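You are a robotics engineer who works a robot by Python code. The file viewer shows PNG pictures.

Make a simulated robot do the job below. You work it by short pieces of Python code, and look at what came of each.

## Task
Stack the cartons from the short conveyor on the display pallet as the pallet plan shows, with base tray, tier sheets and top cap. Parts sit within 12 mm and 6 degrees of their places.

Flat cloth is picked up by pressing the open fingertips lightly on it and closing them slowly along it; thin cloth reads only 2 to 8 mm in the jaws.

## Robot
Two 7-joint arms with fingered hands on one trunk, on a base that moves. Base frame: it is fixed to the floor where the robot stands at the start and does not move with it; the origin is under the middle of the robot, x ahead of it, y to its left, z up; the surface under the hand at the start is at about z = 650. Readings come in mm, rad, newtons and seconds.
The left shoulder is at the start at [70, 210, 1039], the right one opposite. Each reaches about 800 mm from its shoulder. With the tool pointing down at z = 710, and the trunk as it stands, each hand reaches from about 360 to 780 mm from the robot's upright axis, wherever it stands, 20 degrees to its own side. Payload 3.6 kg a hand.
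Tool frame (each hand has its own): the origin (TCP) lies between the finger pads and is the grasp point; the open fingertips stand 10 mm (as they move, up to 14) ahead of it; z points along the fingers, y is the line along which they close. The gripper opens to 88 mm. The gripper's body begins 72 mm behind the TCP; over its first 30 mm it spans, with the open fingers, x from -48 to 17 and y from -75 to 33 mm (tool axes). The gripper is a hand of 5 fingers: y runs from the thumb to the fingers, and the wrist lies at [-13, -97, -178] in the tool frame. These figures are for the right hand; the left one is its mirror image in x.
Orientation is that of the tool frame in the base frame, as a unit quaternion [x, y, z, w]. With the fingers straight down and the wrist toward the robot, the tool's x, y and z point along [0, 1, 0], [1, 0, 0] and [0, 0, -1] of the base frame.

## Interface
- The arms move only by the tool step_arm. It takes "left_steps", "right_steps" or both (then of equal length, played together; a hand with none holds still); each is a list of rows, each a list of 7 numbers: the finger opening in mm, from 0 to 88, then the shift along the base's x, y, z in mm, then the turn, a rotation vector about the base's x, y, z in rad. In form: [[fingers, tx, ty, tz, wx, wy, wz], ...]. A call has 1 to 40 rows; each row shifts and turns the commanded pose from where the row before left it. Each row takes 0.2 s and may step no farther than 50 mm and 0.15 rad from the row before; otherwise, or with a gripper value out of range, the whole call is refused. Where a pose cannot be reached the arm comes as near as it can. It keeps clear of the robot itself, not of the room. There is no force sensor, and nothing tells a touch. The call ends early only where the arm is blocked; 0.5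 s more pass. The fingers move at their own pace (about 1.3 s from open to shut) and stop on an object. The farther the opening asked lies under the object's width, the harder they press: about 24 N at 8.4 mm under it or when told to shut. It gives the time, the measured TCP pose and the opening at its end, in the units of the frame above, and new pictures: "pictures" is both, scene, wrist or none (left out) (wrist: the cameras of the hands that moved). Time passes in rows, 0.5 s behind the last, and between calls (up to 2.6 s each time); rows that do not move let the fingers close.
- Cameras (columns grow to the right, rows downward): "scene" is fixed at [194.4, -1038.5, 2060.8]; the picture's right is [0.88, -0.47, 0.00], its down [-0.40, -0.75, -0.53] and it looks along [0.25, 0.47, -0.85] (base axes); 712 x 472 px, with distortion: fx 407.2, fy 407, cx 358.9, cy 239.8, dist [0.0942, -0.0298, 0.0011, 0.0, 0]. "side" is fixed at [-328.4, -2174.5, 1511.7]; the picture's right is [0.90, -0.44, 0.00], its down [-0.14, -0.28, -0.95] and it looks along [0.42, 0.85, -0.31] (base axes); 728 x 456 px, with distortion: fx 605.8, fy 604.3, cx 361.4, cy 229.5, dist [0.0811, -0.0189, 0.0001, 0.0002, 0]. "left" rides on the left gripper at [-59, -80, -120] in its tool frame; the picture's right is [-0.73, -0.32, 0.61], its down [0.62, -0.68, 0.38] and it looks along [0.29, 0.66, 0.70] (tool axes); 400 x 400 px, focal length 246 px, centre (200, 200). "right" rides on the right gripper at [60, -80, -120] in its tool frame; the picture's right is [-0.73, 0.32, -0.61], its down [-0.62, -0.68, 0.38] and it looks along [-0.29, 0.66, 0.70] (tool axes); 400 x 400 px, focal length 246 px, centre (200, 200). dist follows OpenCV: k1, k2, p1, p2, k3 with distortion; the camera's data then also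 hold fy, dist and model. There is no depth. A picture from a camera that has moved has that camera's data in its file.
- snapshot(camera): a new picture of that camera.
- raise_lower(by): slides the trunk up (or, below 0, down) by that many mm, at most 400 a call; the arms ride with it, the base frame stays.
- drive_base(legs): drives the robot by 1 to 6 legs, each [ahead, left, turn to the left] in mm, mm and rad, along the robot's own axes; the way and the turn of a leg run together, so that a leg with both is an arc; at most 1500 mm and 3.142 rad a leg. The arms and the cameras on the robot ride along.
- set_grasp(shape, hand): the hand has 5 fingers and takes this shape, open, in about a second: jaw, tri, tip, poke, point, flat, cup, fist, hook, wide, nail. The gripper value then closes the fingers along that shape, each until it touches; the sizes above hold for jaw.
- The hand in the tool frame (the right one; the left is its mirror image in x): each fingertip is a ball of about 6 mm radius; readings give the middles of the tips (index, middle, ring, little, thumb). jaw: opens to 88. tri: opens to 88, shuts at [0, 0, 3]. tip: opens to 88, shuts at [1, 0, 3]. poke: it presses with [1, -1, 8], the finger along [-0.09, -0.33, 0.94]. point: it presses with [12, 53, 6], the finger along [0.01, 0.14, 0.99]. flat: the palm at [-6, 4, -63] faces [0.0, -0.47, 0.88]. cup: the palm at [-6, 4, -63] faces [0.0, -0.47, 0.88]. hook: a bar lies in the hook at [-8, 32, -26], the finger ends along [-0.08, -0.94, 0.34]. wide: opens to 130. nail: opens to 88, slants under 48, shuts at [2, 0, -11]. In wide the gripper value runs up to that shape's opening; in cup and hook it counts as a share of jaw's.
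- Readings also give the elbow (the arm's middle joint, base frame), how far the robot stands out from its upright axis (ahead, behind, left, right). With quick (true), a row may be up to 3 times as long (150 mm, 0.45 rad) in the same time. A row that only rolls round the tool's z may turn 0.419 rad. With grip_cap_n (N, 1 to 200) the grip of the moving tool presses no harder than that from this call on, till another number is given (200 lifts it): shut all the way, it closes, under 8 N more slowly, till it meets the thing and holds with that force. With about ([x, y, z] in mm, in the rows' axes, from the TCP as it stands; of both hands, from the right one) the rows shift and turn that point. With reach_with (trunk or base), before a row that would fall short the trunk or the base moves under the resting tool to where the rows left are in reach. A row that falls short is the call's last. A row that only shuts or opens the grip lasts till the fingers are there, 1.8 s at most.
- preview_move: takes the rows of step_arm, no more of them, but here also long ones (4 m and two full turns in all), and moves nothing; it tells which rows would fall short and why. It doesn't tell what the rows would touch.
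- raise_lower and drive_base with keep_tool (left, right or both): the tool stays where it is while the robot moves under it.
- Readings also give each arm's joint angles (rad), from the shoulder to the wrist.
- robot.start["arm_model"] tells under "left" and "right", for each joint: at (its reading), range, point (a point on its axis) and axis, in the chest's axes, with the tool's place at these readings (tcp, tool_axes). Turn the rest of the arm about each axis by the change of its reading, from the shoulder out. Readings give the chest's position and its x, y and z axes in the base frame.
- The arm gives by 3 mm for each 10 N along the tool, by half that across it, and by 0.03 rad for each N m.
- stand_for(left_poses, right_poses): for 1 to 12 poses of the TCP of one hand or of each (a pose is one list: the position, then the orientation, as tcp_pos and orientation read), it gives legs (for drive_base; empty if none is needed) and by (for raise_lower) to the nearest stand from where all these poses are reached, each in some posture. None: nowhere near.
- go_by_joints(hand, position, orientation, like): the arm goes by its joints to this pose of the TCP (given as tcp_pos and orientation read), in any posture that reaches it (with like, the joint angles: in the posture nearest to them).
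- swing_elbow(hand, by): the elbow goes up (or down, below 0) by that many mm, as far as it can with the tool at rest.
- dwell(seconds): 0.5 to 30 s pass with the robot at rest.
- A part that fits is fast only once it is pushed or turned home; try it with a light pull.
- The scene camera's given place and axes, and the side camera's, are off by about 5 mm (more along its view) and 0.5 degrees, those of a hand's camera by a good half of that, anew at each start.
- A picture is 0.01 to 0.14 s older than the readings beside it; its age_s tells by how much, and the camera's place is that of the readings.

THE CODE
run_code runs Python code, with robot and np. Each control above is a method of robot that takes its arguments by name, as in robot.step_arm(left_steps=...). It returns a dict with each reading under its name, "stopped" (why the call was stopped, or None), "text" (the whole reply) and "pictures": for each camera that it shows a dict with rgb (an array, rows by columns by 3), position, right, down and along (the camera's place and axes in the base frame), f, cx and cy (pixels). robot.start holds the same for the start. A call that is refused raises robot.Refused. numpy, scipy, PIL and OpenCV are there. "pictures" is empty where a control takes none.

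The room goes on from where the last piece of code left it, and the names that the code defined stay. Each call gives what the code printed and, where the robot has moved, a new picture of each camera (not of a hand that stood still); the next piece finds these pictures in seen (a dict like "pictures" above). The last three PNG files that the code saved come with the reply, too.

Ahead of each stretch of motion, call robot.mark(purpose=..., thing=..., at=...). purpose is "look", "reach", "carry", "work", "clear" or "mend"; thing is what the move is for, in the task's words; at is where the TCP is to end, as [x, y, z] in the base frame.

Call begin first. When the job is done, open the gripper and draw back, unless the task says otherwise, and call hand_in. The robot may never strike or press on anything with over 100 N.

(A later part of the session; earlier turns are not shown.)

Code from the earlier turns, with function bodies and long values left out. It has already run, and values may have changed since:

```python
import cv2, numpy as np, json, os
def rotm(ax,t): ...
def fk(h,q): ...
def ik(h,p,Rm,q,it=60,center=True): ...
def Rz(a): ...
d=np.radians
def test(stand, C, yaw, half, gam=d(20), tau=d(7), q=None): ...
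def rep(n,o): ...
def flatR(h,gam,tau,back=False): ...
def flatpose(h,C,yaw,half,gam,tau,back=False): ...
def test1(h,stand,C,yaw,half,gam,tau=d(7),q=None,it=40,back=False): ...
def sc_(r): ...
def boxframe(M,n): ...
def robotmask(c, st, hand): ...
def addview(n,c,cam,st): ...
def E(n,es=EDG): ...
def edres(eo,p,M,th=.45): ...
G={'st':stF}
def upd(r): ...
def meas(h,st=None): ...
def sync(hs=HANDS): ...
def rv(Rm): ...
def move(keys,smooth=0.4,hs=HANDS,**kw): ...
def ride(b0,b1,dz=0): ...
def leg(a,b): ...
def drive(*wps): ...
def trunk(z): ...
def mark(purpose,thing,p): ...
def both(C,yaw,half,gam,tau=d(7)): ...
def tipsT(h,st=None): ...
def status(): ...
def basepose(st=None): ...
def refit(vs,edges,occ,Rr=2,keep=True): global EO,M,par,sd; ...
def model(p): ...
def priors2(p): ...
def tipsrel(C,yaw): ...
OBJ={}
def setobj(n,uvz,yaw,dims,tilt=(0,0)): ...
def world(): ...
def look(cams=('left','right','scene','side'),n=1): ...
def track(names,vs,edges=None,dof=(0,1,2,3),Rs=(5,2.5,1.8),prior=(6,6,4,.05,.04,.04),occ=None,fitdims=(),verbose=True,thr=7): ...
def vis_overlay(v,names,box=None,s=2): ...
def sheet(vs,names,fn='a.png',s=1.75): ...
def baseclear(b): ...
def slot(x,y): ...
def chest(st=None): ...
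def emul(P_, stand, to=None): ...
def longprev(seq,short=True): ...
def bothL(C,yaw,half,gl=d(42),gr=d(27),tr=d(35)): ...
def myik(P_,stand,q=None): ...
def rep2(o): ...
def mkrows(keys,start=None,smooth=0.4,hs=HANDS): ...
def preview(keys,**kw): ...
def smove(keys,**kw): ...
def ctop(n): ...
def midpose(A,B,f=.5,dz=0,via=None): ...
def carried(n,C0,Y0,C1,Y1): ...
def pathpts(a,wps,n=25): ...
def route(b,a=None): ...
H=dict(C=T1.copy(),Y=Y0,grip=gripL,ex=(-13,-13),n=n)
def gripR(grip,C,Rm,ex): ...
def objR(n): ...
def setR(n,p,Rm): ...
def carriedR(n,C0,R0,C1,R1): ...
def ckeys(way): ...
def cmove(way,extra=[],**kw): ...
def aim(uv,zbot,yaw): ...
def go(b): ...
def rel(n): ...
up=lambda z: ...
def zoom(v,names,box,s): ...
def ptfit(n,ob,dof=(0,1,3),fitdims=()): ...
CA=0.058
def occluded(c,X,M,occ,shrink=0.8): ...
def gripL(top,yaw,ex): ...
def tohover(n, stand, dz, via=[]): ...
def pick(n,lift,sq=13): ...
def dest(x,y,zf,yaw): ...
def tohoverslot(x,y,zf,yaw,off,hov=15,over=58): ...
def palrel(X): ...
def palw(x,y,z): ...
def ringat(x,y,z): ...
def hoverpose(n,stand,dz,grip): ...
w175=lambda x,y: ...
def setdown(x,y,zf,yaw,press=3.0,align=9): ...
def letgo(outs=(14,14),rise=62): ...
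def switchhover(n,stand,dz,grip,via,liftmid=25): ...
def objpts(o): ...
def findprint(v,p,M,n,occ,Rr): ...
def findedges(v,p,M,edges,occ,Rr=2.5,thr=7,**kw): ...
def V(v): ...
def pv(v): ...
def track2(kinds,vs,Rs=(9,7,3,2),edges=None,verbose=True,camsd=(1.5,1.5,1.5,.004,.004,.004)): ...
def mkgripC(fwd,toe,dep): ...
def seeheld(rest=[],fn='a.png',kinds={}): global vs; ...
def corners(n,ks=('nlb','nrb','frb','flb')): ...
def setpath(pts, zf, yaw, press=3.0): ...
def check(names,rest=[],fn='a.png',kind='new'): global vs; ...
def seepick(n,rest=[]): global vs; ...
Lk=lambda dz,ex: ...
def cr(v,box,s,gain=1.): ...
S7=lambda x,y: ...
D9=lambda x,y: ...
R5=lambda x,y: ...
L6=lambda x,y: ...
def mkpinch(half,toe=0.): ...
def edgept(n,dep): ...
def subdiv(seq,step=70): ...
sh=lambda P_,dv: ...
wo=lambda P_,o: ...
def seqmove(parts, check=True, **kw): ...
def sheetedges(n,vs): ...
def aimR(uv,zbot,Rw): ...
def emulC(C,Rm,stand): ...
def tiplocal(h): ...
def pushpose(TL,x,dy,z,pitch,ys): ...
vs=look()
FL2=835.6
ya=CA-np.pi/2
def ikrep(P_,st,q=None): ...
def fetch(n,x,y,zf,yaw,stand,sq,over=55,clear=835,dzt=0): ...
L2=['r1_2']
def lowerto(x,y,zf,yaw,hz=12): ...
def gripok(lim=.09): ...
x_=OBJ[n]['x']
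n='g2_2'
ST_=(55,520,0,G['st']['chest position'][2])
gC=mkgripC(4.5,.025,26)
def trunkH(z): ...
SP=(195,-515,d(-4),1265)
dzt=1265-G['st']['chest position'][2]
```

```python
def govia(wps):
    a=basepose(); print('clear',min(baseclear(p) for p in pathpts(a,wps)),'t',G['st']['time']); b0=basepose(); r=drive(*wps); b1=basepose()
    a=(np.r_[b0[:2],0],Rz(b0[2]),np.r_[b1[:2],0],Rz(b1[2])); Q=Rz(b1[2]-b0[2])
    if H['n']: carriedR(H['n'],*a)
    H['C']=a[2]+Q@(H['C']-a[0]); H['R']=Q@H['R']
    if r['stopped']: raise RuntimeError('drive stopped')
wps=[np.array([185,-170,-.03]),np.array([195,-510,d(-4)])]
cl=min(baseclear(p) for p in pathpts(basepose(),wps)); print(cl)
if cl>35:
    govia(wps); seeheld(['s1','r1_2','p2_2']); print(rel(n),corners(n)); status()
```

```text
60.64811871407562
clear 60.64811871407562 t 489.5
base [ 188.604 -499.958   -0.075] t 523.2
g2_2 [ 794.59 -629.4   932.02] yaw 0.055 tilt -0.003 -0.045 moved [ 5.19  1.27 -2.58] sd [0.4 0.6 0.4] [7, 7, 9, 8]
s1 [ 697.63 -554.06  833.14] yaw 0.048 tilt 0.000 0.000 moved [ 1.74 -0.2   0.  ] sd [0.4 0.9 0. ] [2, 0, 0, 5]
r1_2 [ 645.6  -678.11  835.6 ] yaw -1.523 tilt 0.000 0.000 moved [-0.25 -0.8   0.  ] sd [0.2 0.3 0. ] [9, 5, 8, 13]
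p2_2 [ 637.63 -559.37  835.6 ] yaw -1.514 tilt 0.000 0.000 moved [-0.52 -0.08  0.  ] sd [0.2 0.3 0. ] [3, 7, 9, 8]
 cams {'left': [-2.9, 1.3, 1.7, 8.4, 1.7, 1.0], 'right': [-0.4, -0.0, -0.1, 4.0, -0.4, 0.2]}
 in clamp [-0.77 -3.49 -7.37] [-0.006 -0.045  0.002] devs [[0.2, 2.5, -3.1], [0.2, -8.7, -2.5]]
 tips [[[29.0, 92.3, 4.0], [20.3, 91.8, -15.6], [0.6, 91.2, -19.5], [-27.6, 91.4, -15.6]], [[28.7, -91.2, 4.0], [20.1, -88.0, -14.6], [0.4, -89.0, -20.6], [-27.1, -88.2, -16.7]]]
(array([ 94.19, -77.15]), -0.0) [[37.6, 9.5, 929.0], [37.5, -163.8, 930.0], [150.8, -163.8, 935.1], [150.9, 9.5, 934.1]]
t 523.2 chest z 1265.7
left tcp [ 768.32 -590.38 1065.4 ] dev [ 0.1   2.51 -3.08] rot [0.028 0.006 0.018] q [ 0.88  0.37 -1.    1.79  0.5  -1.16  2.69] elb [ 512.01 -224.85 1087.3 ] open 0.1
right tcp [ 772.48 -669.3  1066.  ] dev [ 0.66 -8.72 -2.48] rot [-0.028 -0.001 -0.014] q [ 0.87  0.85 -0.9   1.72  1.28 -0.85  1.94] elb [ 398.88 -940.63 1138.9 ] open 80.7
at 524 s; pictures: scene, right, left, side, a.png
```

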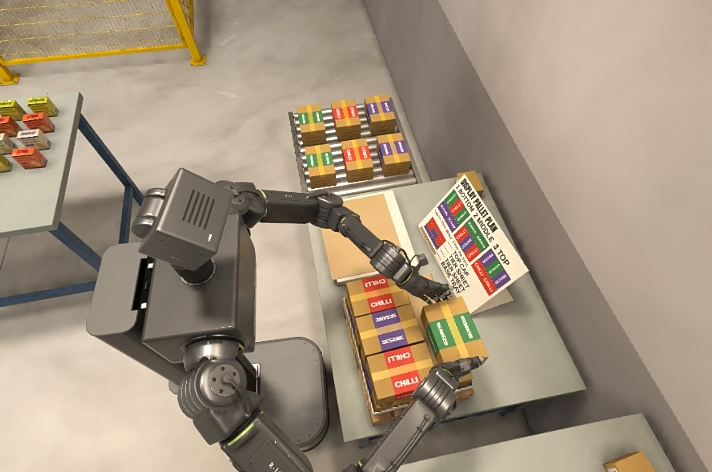

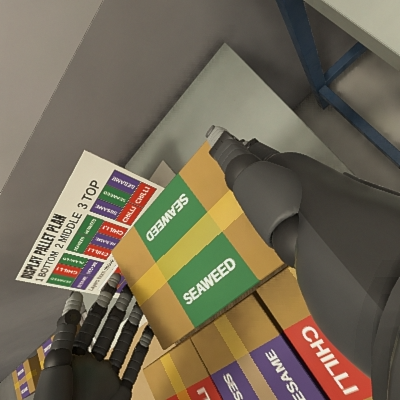

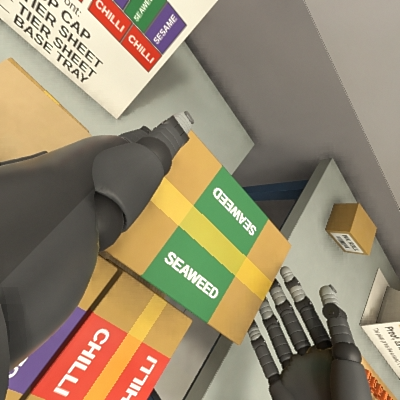

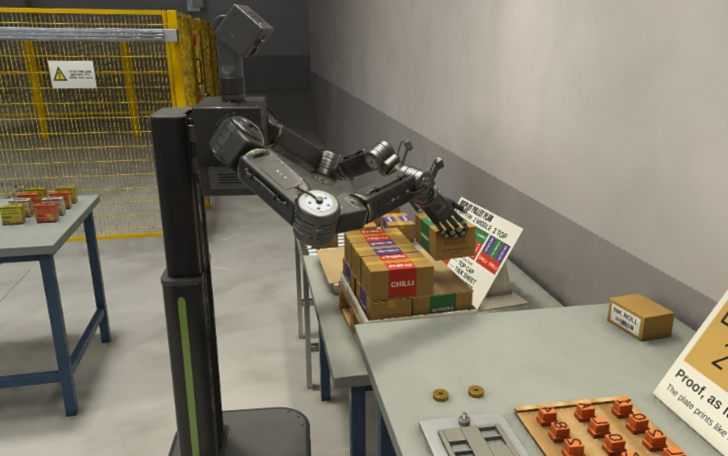

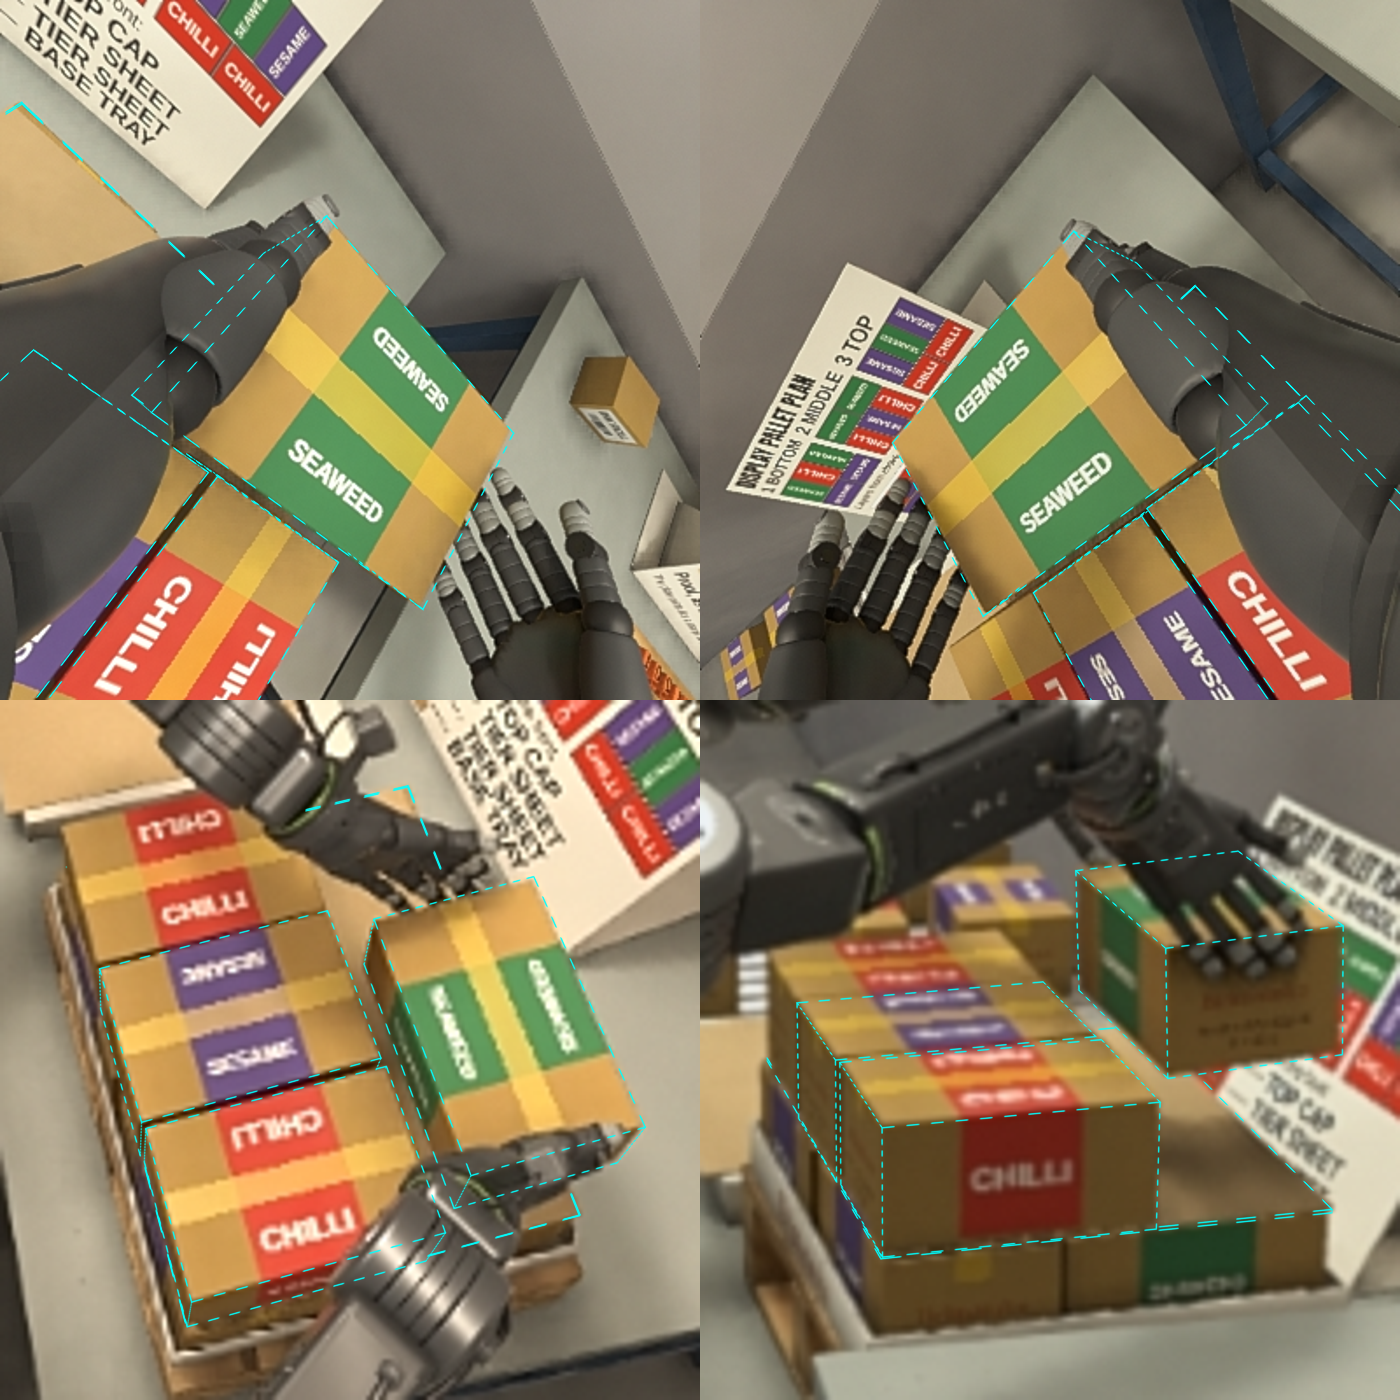

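```python
OBJ['s1']['x'][[0,1,3]]=695.6,-555.7,.064
Cq,Rq=aim(slot(98,-89),FL2+12,CA); off=Rz(CA)@[4,0,0]
cmove([(Cq+up(70)+off,Rq,90),(Cq+up(14)+off,Rq,110),(Cq,Rq,50)])
seeheld(['r1_2','p2_2']); print(rel(n),corners(n),corners(n,('frt','nrt','nlt','flt'))); status()
```

```text
rows 8 every row is in reach
g2_2 [ 799.89 -639.27  845.29] yaw 0.055 tilt -0.000 -0.004 moved [ 1.39  0.7  -2.31] sd [0.5 0.6 0.4] [7, 7, 8, 5]
r1_2 [ 645.67 -677.9   835.6 ] yaw -1.525 tilt 0.000 0.000 moved [0.07 0.21 0.  ] sd [0.2 0.3 0. ] [9, 7, 10, 13]
p2_2 [ 637.52 -559.28  835.6 ] yaw -1.513 tilt 0.000 0.000 moved [-0.11  0.09  0.  ] sd [0.2 0.3 0. ] [4, 6, 9, 7]
 cams {'left': [-2.1, 0.1, 2.0, 0.2, -2.4, -2.4], 'right': [-1.2, 0.5, 1.4, -4.0, 0.1, 2.5]}
 in clamp [ 0.39 -2.84 -9.63] [-0.006 -0.049 -0.   ] devs [[0.6, 1.8, -3.8], [0.5, -10.1, -4.0]]
 tips [[[28.3, 91.1, 5.7], [19.1, 88.9, -13.3], [-0.2, 88.4, -19.0], [-27.7, 89.3, -13.0]], [[28.2, -93.1, 4.6], [19.5, -89.8, -14.0], [0.3, -91.8, -20.4], [-27.4, -92.5, -14.4]]]
(array([ 98.92, -87.29]), -0.0) [[42.3, -0.6, 845.0], [42.2, -173.9, 845.1], [155.6, -174.0, 845.6], [155.7, -0.7, 845.5]] [[155.2, -173.9, 929.5], [41.8, -173.9, 929.0], [41.9, -0.6, 928.9], [155.3, -0.6, 929.4]]
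t 526.3 chest z 1266.0
left tcp [ 778.56 -602.11  981.4 ] dev [ 0.35  1.84 -3.83] rot [0.033 0.006 0.014] q [ 0.78  0.31 -1.04  1.59  0.43 -0.99  2.65] elb [ 494.88 -242.36 1063.9 ] open 0.1
right tcp [ 782.91 -681.7   980.8 ] dev [  0.93 -10.06  -4.05] rot [-0.027 -0.001 -0.012] q [ 0.77  0.77 -0.92  1.51  1.34 -0.76  1.73] elb [ 401.45 -923.14 1106.6 ] open 80.7
at 526 s; pictures: scene, right, left, side, a.png
```

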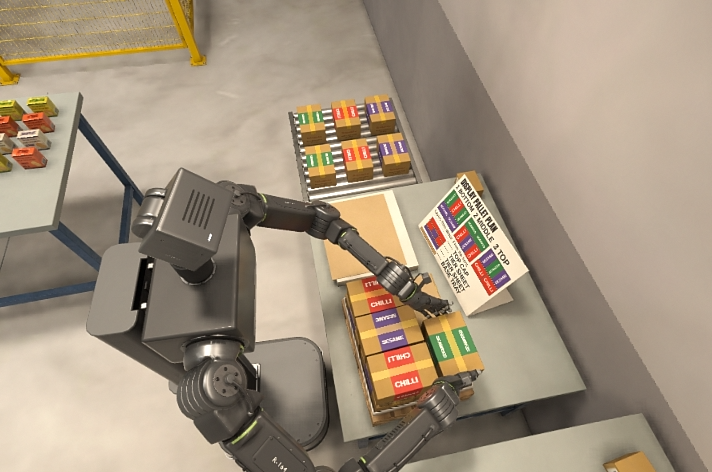

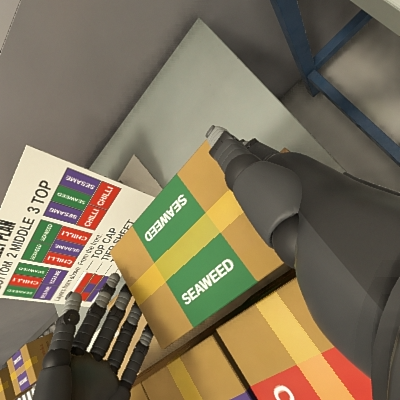

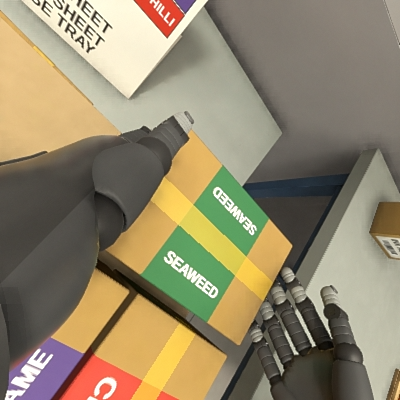

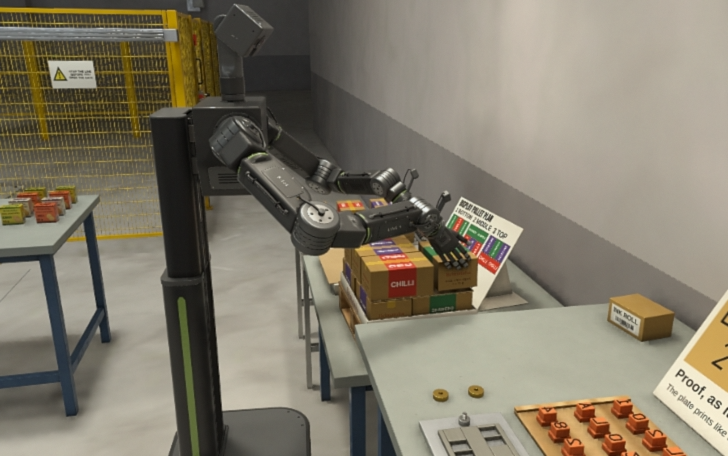

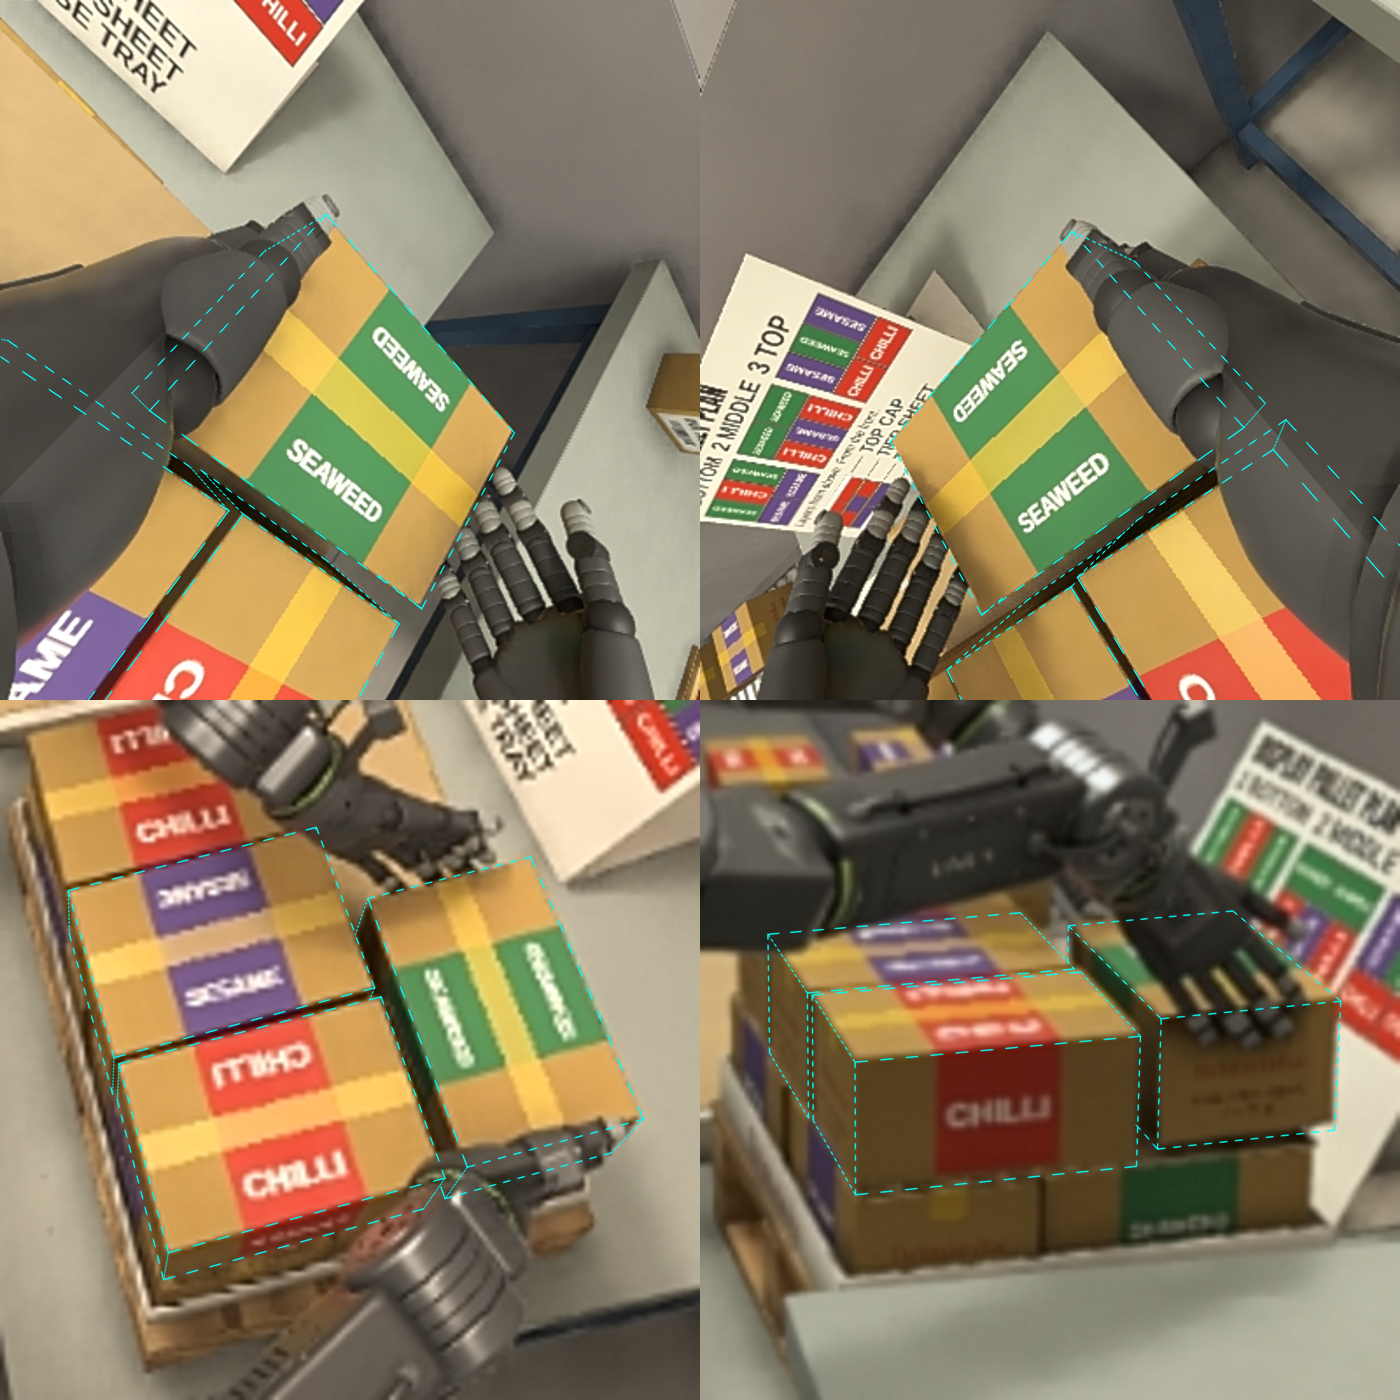

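```python
setpath([(90,-89.5,5,30)],FL2,CA-.004); letgo(); check([n],['r1_2','p2_2','r2_2']); print(corners(n)); L2.append(n); status()
```

```text
rows 6 every row is in reach
rows 13 every row is in reach
g2_2 [ 788.24 -640.19  835.6 ] yaw 0.056 tilt 0.000 0.000 moved [-2.3   0.75  0.  ] sd [0.2 0.3 0. ] [7, 8, 7, 11]
r1_2 [ 645.   -677.79  835.6 ] yaw -1.525 tilt 0.000 0.000 moved [-0.67  0.11  0.  ] sd [0.2 0.2 0. ] [9, 7, 10, 13]
p2_2 [ 637.29 -559.33  835.6 ] yaw -1.512 tilt 0.000 0.000 moved [-0.23 -0.06  0.  ] sd [0.2 0.3 0. ] [2, 7, 9, 9]
r2_2 [ 632.41 -443.03  835.6 ] yaw -1.540 tilt 0.000 0.000 moved [0.16 0.8  0.  ] sd [0.3 0.4 0. ] [0, 7, 10, 4]
 cams {'left': [-2.2, -0.0, 1.0, 4.1, -0.3, -0.6], 'right': [-0.2, 1.5, 1.8, 3.0, -2.1, -1.6]}
g2_2 (array([ 87.24, -87.56]), -0.0)
r1_2 (array([ -57.88, -117.07]), -0.6)
p2_2 (array([-58.94,   1.63]), 0.2)
r2_2 (array([-57.29, 118.03]), -1.4)
[[30.6, -0.9, 835.6], [30.5, -174.2, 835.6], [143.9, -174.2, 835.6], [144.0, -0.9, 835.6]]
t 532.3 chest z 1264.5
left tcp [ 767.47 -581.26 1034.5 ] dev [ 0.02 -2.54 -0.19] rot [ 0.002 -0.     0.001] q [ 0.81  0.4  -0.99  1.77  0.53 -1.08  2.66] elb [ 497.95 -211.41 1076.2 ] open 0.1
right tcp [ 773.63 -703.72 1032.8 ] dev [-0.64  0.61 -1.18] rot [ 0.003  0.002 -0.001] q [ 0.82  0.87 -0.87  1.59  1.46 -0.83  1.72] elb [ 387.39 -946.63 1133.1 ] open 80.7
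at 532 s; pictures: scene, right, left, side, a.png
```

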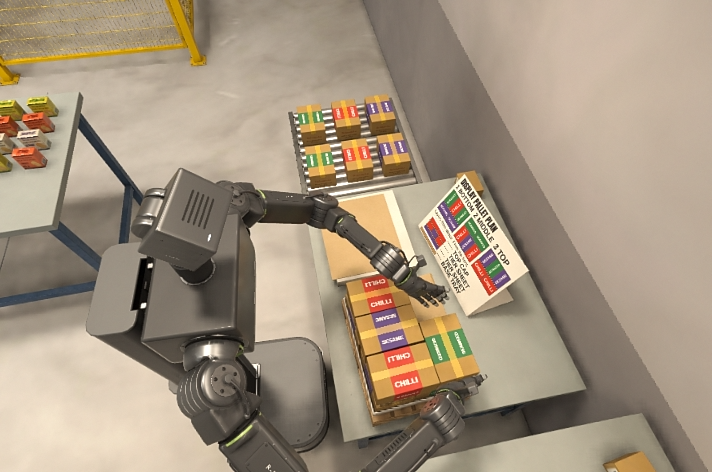

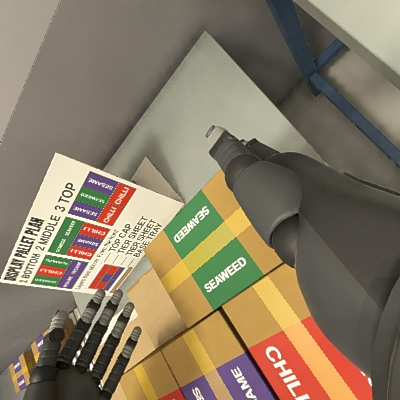

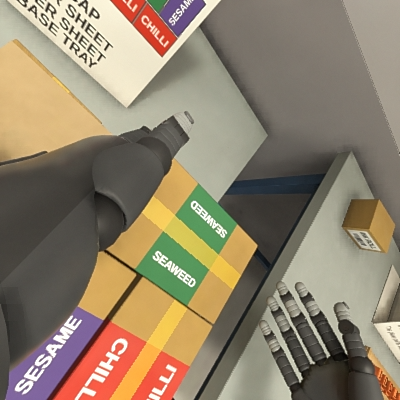

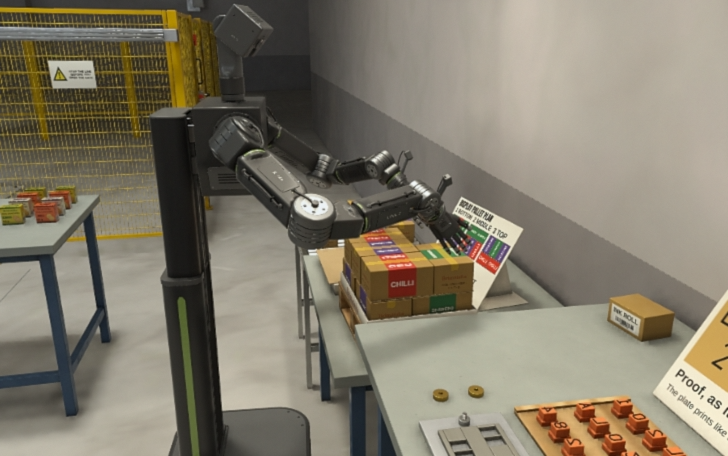

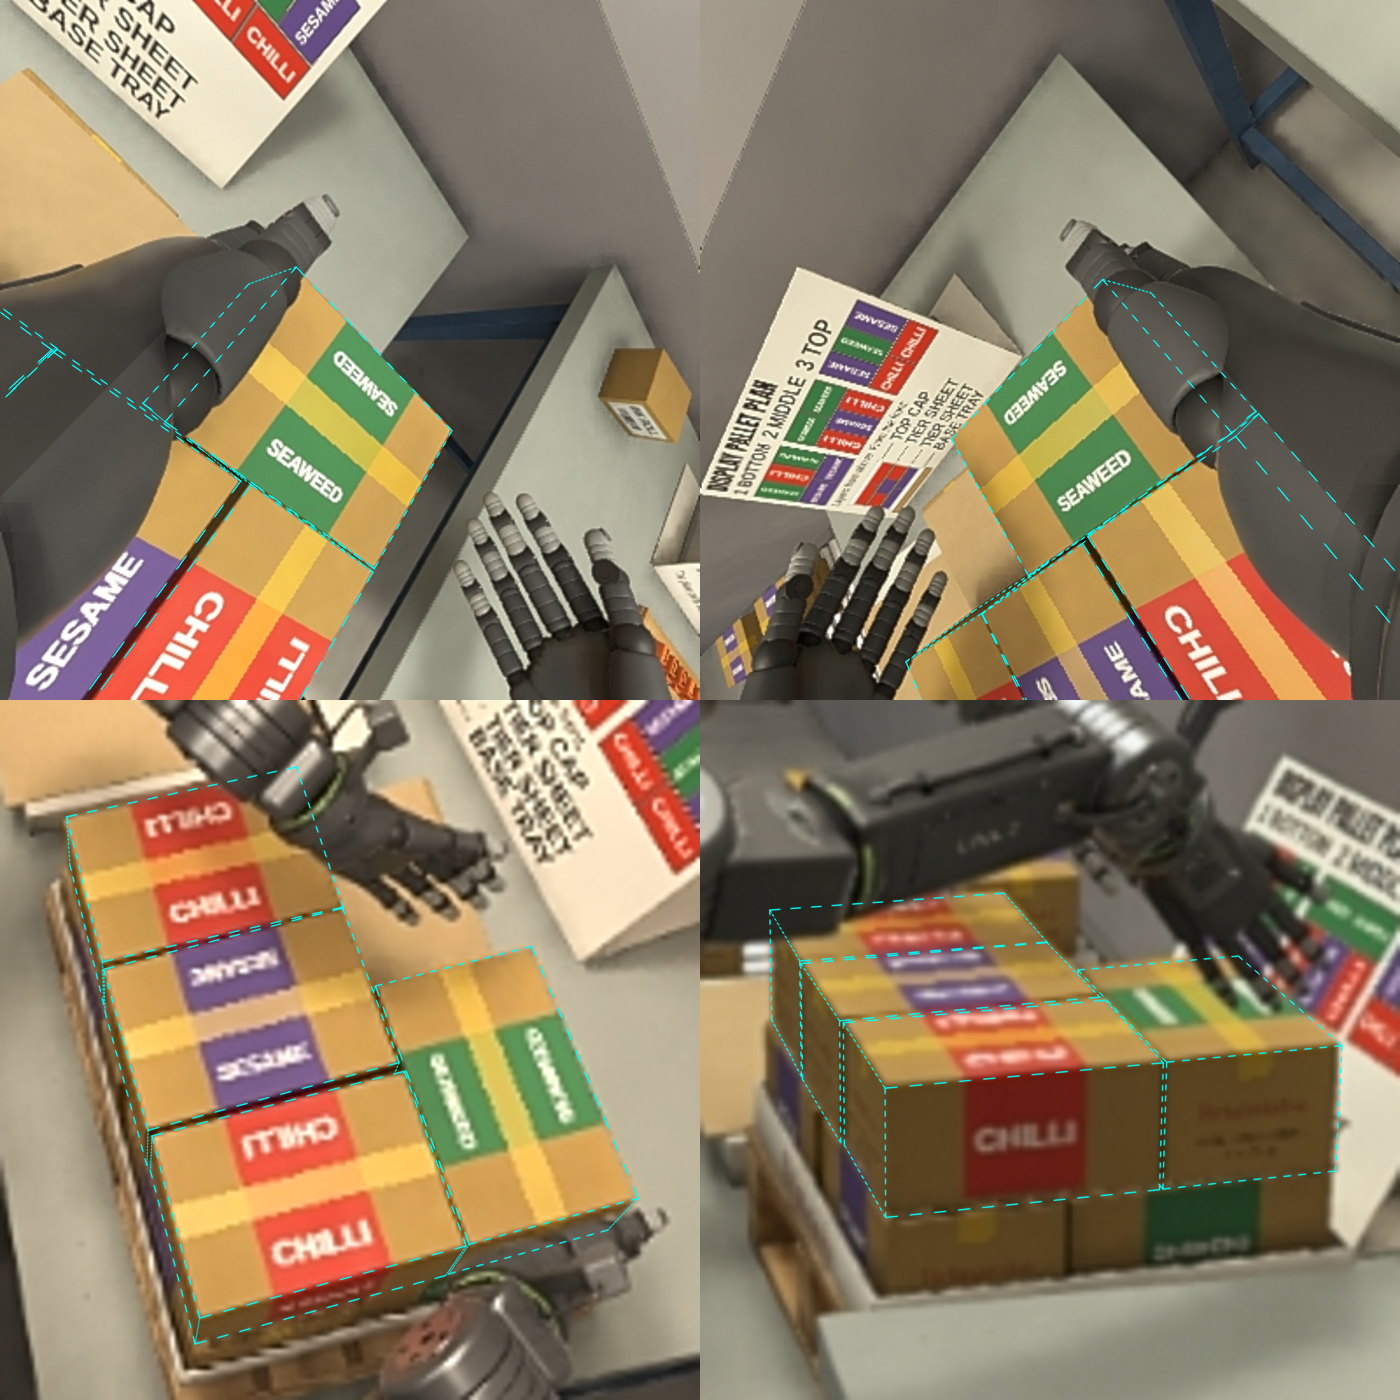

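```python
n='g1_1'; ST_=(55,245,0,G['st']['chest position'][2])
tohover(n,ST_,238); go(ST_); seepick(n,['g2_1','r1_1']); sheet(vs,[n,'g2_1','r1_1']); status()
```

```text
rows 7 every row is in reach
route [[55.0, 245.0, 0.0]] t 534.7
base [ 58.348 222.049   0.004] t 539.0
g1_1 [551.27 301.66 651.46] yaw -0.017 tilt 0.000 0.000 moved [-0.28  0.39  0.06] sd [0.2 0.5 0.4] [8, 6, 12, 12]
g2_1 [551.05 566.02 651.54] yaw -0.017 tilt 0.000 0.000 moved [-0.2   3.21 -1.06] sd [0.4 0.6 0.5] [5, 12, 5, 7]
r1_1 [716.46 302.02 651.74] yaw -0.021 tilt 0.000 0.000 moved [ 0.24  0.75 -0.07] sd [0.3 0.5 0.4] [11, 10, 13, 7]
 cams {'left': [-0.1, 0.4, 0.7, -1.5, 0.2, -0.6], 'right': [-0.2, -0.1, 0.3, 0.6, -1.0, 0.8]}
t 539.0 chest z 1265.4
left tcp [ 532.1   341.42 1017.7 ] dev [-1.9  -2.86 -0.88] rot [ 0.001  0.005 -0.   ] q [ 0.53  1.07 -0.91  2.2   0.75 -0.72  2.52] elb [ 221.43  693.73 1133.7 ] open 0.1
right tcp [ 535.32  214.37 1017.3 ] dev [ 0.83 -2.12 -1.28] rot [ 0.002  0.002 -0.003] q [ 0.55  0.69 -0.94  2.17  0.49 -1.01  2.62] elb [ 272.   -163.02 1061.4 ] open 80.7
at 539 s; pictures: scene, right, left, side, a.png
```

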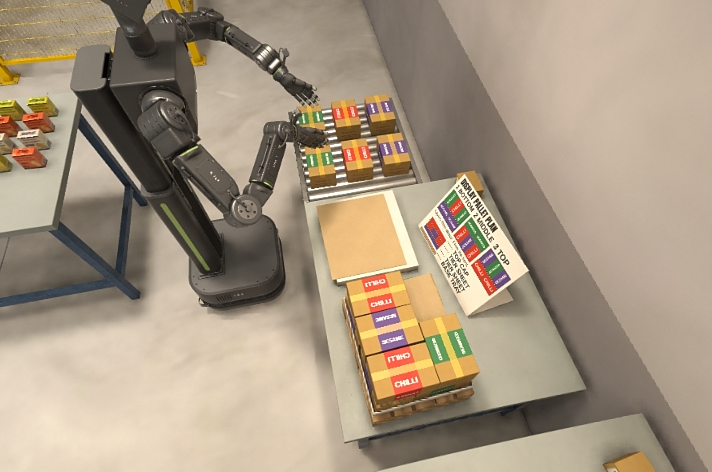

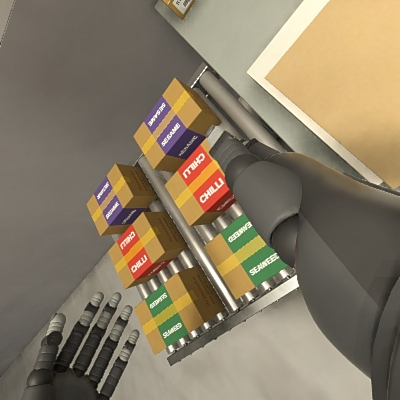

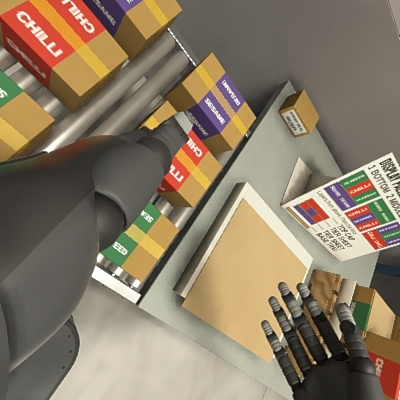

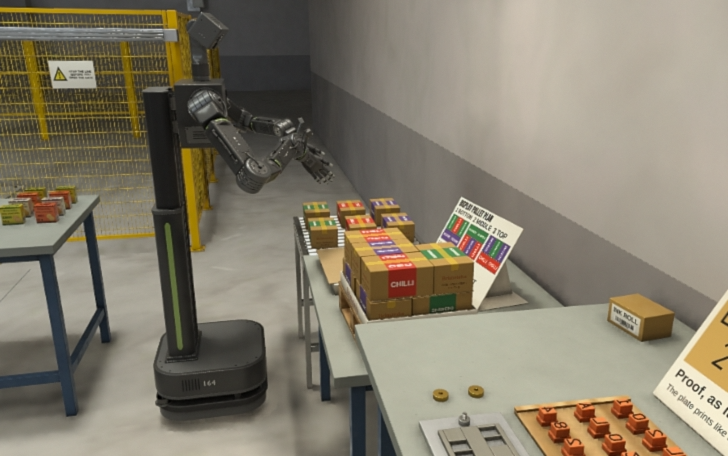

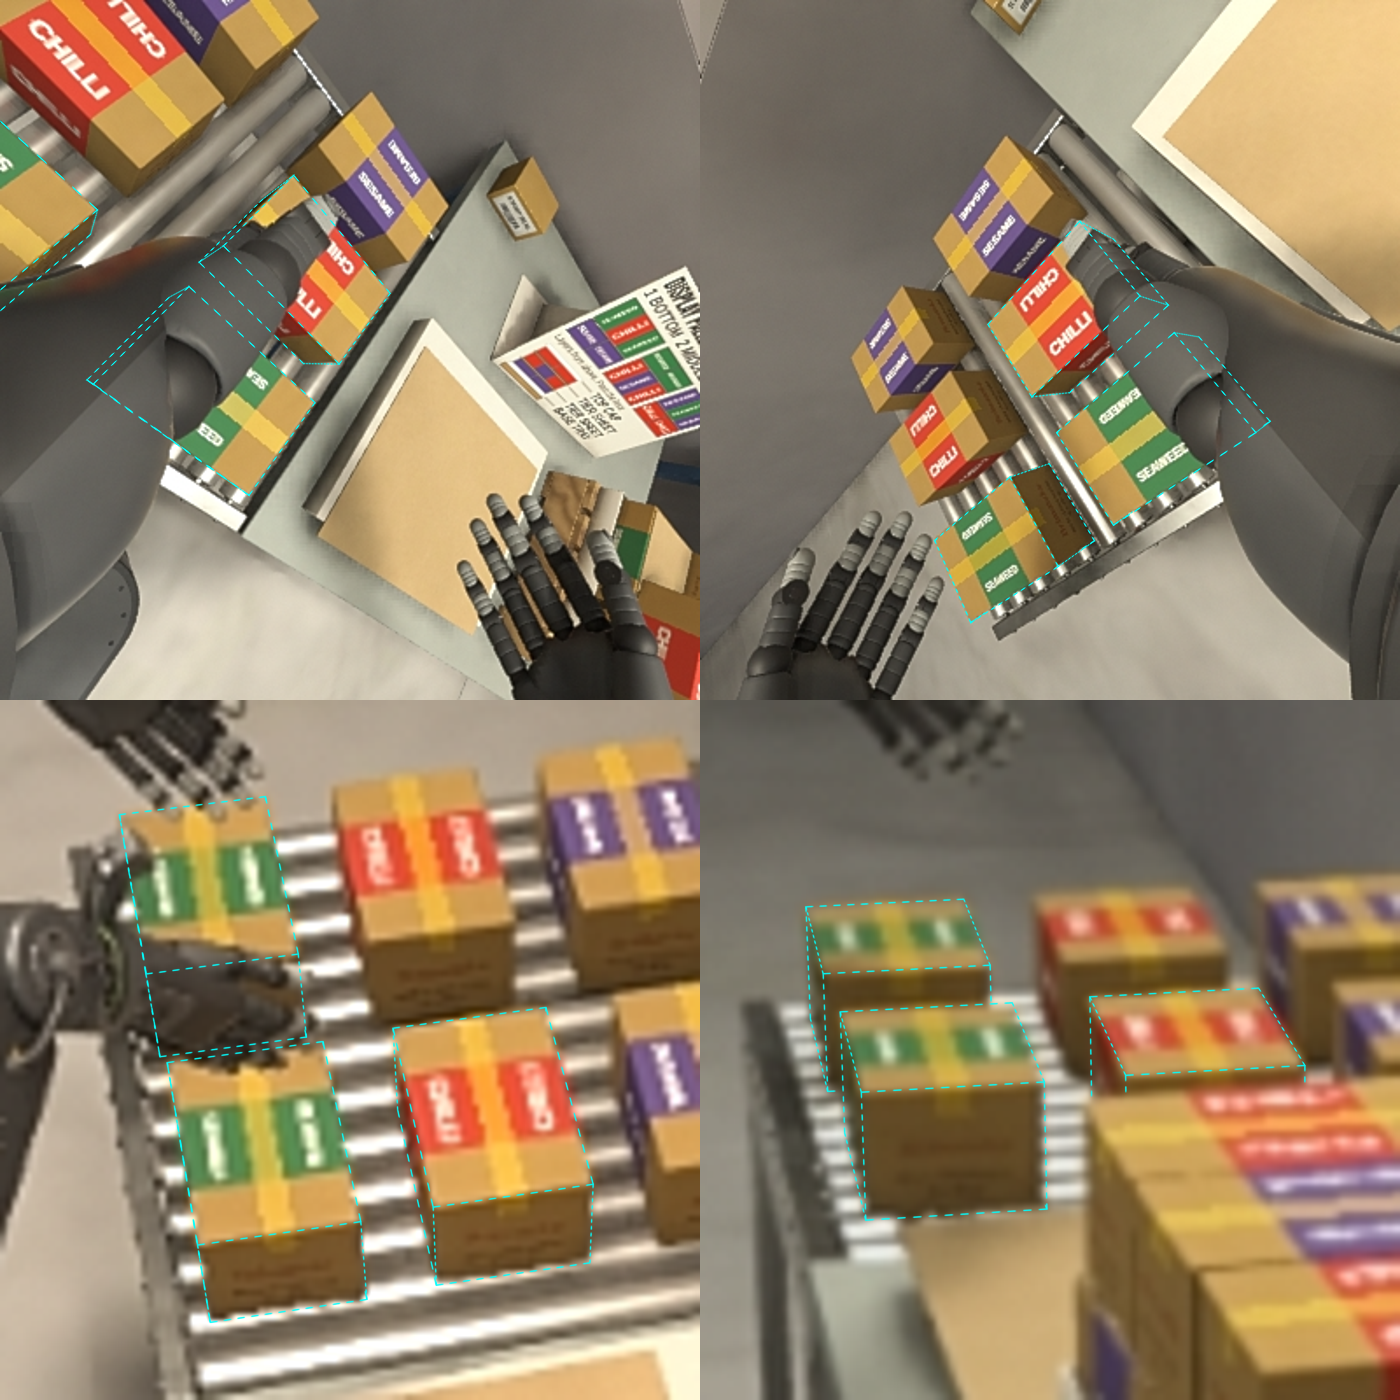

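```python
SP=(195,-330,d(-4),1265)
fetch(n,102,110,FL2,CA,SP,12,over=114,clear=755); dest(90,88.7,FL2,CA)
seeheld(['g2_1','r1_1']); status()
wps=[np.array([185,-170,-.04]),np.array(SP[:3])]
cl=min(baseclear(p) for p in pathpts(basepose(),wps)); print(cl,gripok())
if cl>35 and gripok():
    govia(wps); seeheld(['g2_2','r2_2','p2_2']); print(rel(n),corners(n)); status()
```

```text
rows 13 every row is in reach
rows 15 every row is in reach
g1_1 [660.5  157.61 946.72] yaw 0.130 tilt 0.007 0.010 moved [ 1.92 -1.43 -2.88] sd [0.4 0.8 0.6] [9, 8, 7, 6]
g2_1 [550.82 565.43 651.54] yaw -0.022 tilt 0.000 0.000 moved [-0.23 -0.59  0.  ] sd [0.5 0.8 0. ] [0, 8, 6, 8]
r1_1 [716.35 302.29 651.74] yaw -0.020 tilt 0.000 0.000 moved [-0.11  0.27  0.  ] sd [0.5 0.7 0. ] [8, 0, 8, 5]
 cams {'left': [-1.9, 0.4, 0.4, -0.3, -0.3, 2.1], 'right': [-0.8, -0.2, -1.1, -2.0, 2.6, 1.0]}
 in clamp [ 2.47 -2.35 -2.88] [ 0.008  0.009 -0.001] devs [[3.5, 5.8, -2.2], [1.9, -8.1, -2.0]]
 tips [[[29.2, 94.7, 0.9], [20.5, 91.1, -17.0], [1.9, 89.3, -23.7], [-27.1, 90.2, -21.8]], [[27.4, -91.4, 2.8], [19.8, -90.1, -16.8], [-0.5, -89.1, -23.8], [-28.2, -89.6, -20.4]]]
t 545.8 chest z 1268.0
left tcp [ 635.67  196.07 1076.6 ] dev [ 2.75  6.23 -2.18] rot [0.026 0.003 0.013] q [ 0.8   0.39 -0.89  1.87  0.5  -1.22  2.62] elb [ 345.71  529.88 1076.2 ] open 0.1
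right tcp [ 644.76  114.82 1076.8 ] dev [ 2.95 -7.81 -1.98] rot [-0.026 -0.004 -0.012] q [ 0.91  0.86 -0.94  1.78  1.23 -0.85  2.04] elb [ 309.67 -203.6  1146.7 ] open 80.7
84.23826517426707 True
clear 84.23826517426707 t 545.8
base [ 189.355 -332.019   -0.071] t 567.3
g1_1 [ 786.45 -439.86  944.68] yaw 0.056 tilt 0.002 -0.031 moved [ 2.85  1.98 -2.04] sd [0.3 0.5 0.4] [8, 7, 11, 7]
g2_2 [ 787.86 -640.51  835.6 ] yaw 0.052 tilt 0.000 0.000 moved [-0.38 -0.33  0.  ] sd [0.2 0.3 0. ] [4, 4, 10, 11]
r2_2 [ 632.49 -442.47  835.6 ] yaw -1.534 tilt 0.000 0.000 moved [0.08 0.56 0.  ] sd [0.2 0.3 0. ] [8, 7, 9, 8]
p2_2 [ 638.35 -558.95  835.6 ] yaw -1.515 tilt 0.000 0.000 moved [1.06 0.39 0.  ] sd [0.2 0.5 0. ] [6, 0, 0, 9]
 cams {'left': [-3.3, 1.7, 0.5, 8.6, 4.0, 4.8], 'right': [-0.4, 1.1, 0.5, 3.9, -4.9, 4.8]}
 in clamp [ 2.1   0.09 -4.96] [ 0.001 -0.031 -0.001] devs [[3.8, 5.0, -2.4], [4.2, -5.8, -2.0]]
 tips [[[29.1, 89.7, 2.5], [21.4, 89.0, -16.9], [0.6, 87.3, -22.8], [-26.7, 89.6, -19.5]], [[29.8, -91.7, 2.8], [22.0, -89.1, -17.0], [2.2, -88.3, -21.2], [-26.1, -91.4, -18.4]]]
(array([ 96.69, 112.55]), 0.0) [[40.0, 199.2, 943.0], [40.0, 25.9, 942.9], [153.4, 25.9, 946.4], [153.4, 199.2, 946.5]]
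t 567.3 chest z 1268.4
left tcp [ 762.06 -402.4  1076.4 ] dev [ 3.55  5.25 -2.38] rot [0.02  0.002 0.018] q [ 0.8   0.39 -0.89  1.87  0.5  -1.22  2.62] elb [ 497.    -44.06 1076.7 ] open 80.7
right tcp [ 766.93 -480.9  1076.8 ] dev [ 4.57 -5.57 -1.98] rot [-0.022 -0.001 -0.018] q [ 0.91  0.85 -0.94  1.78  1.23 -0.85  2.04] elb [ 406.01 -772.1  1143.8 ] open 80.7
at 567 s; pictures: scene, right, left, side, a.png
```

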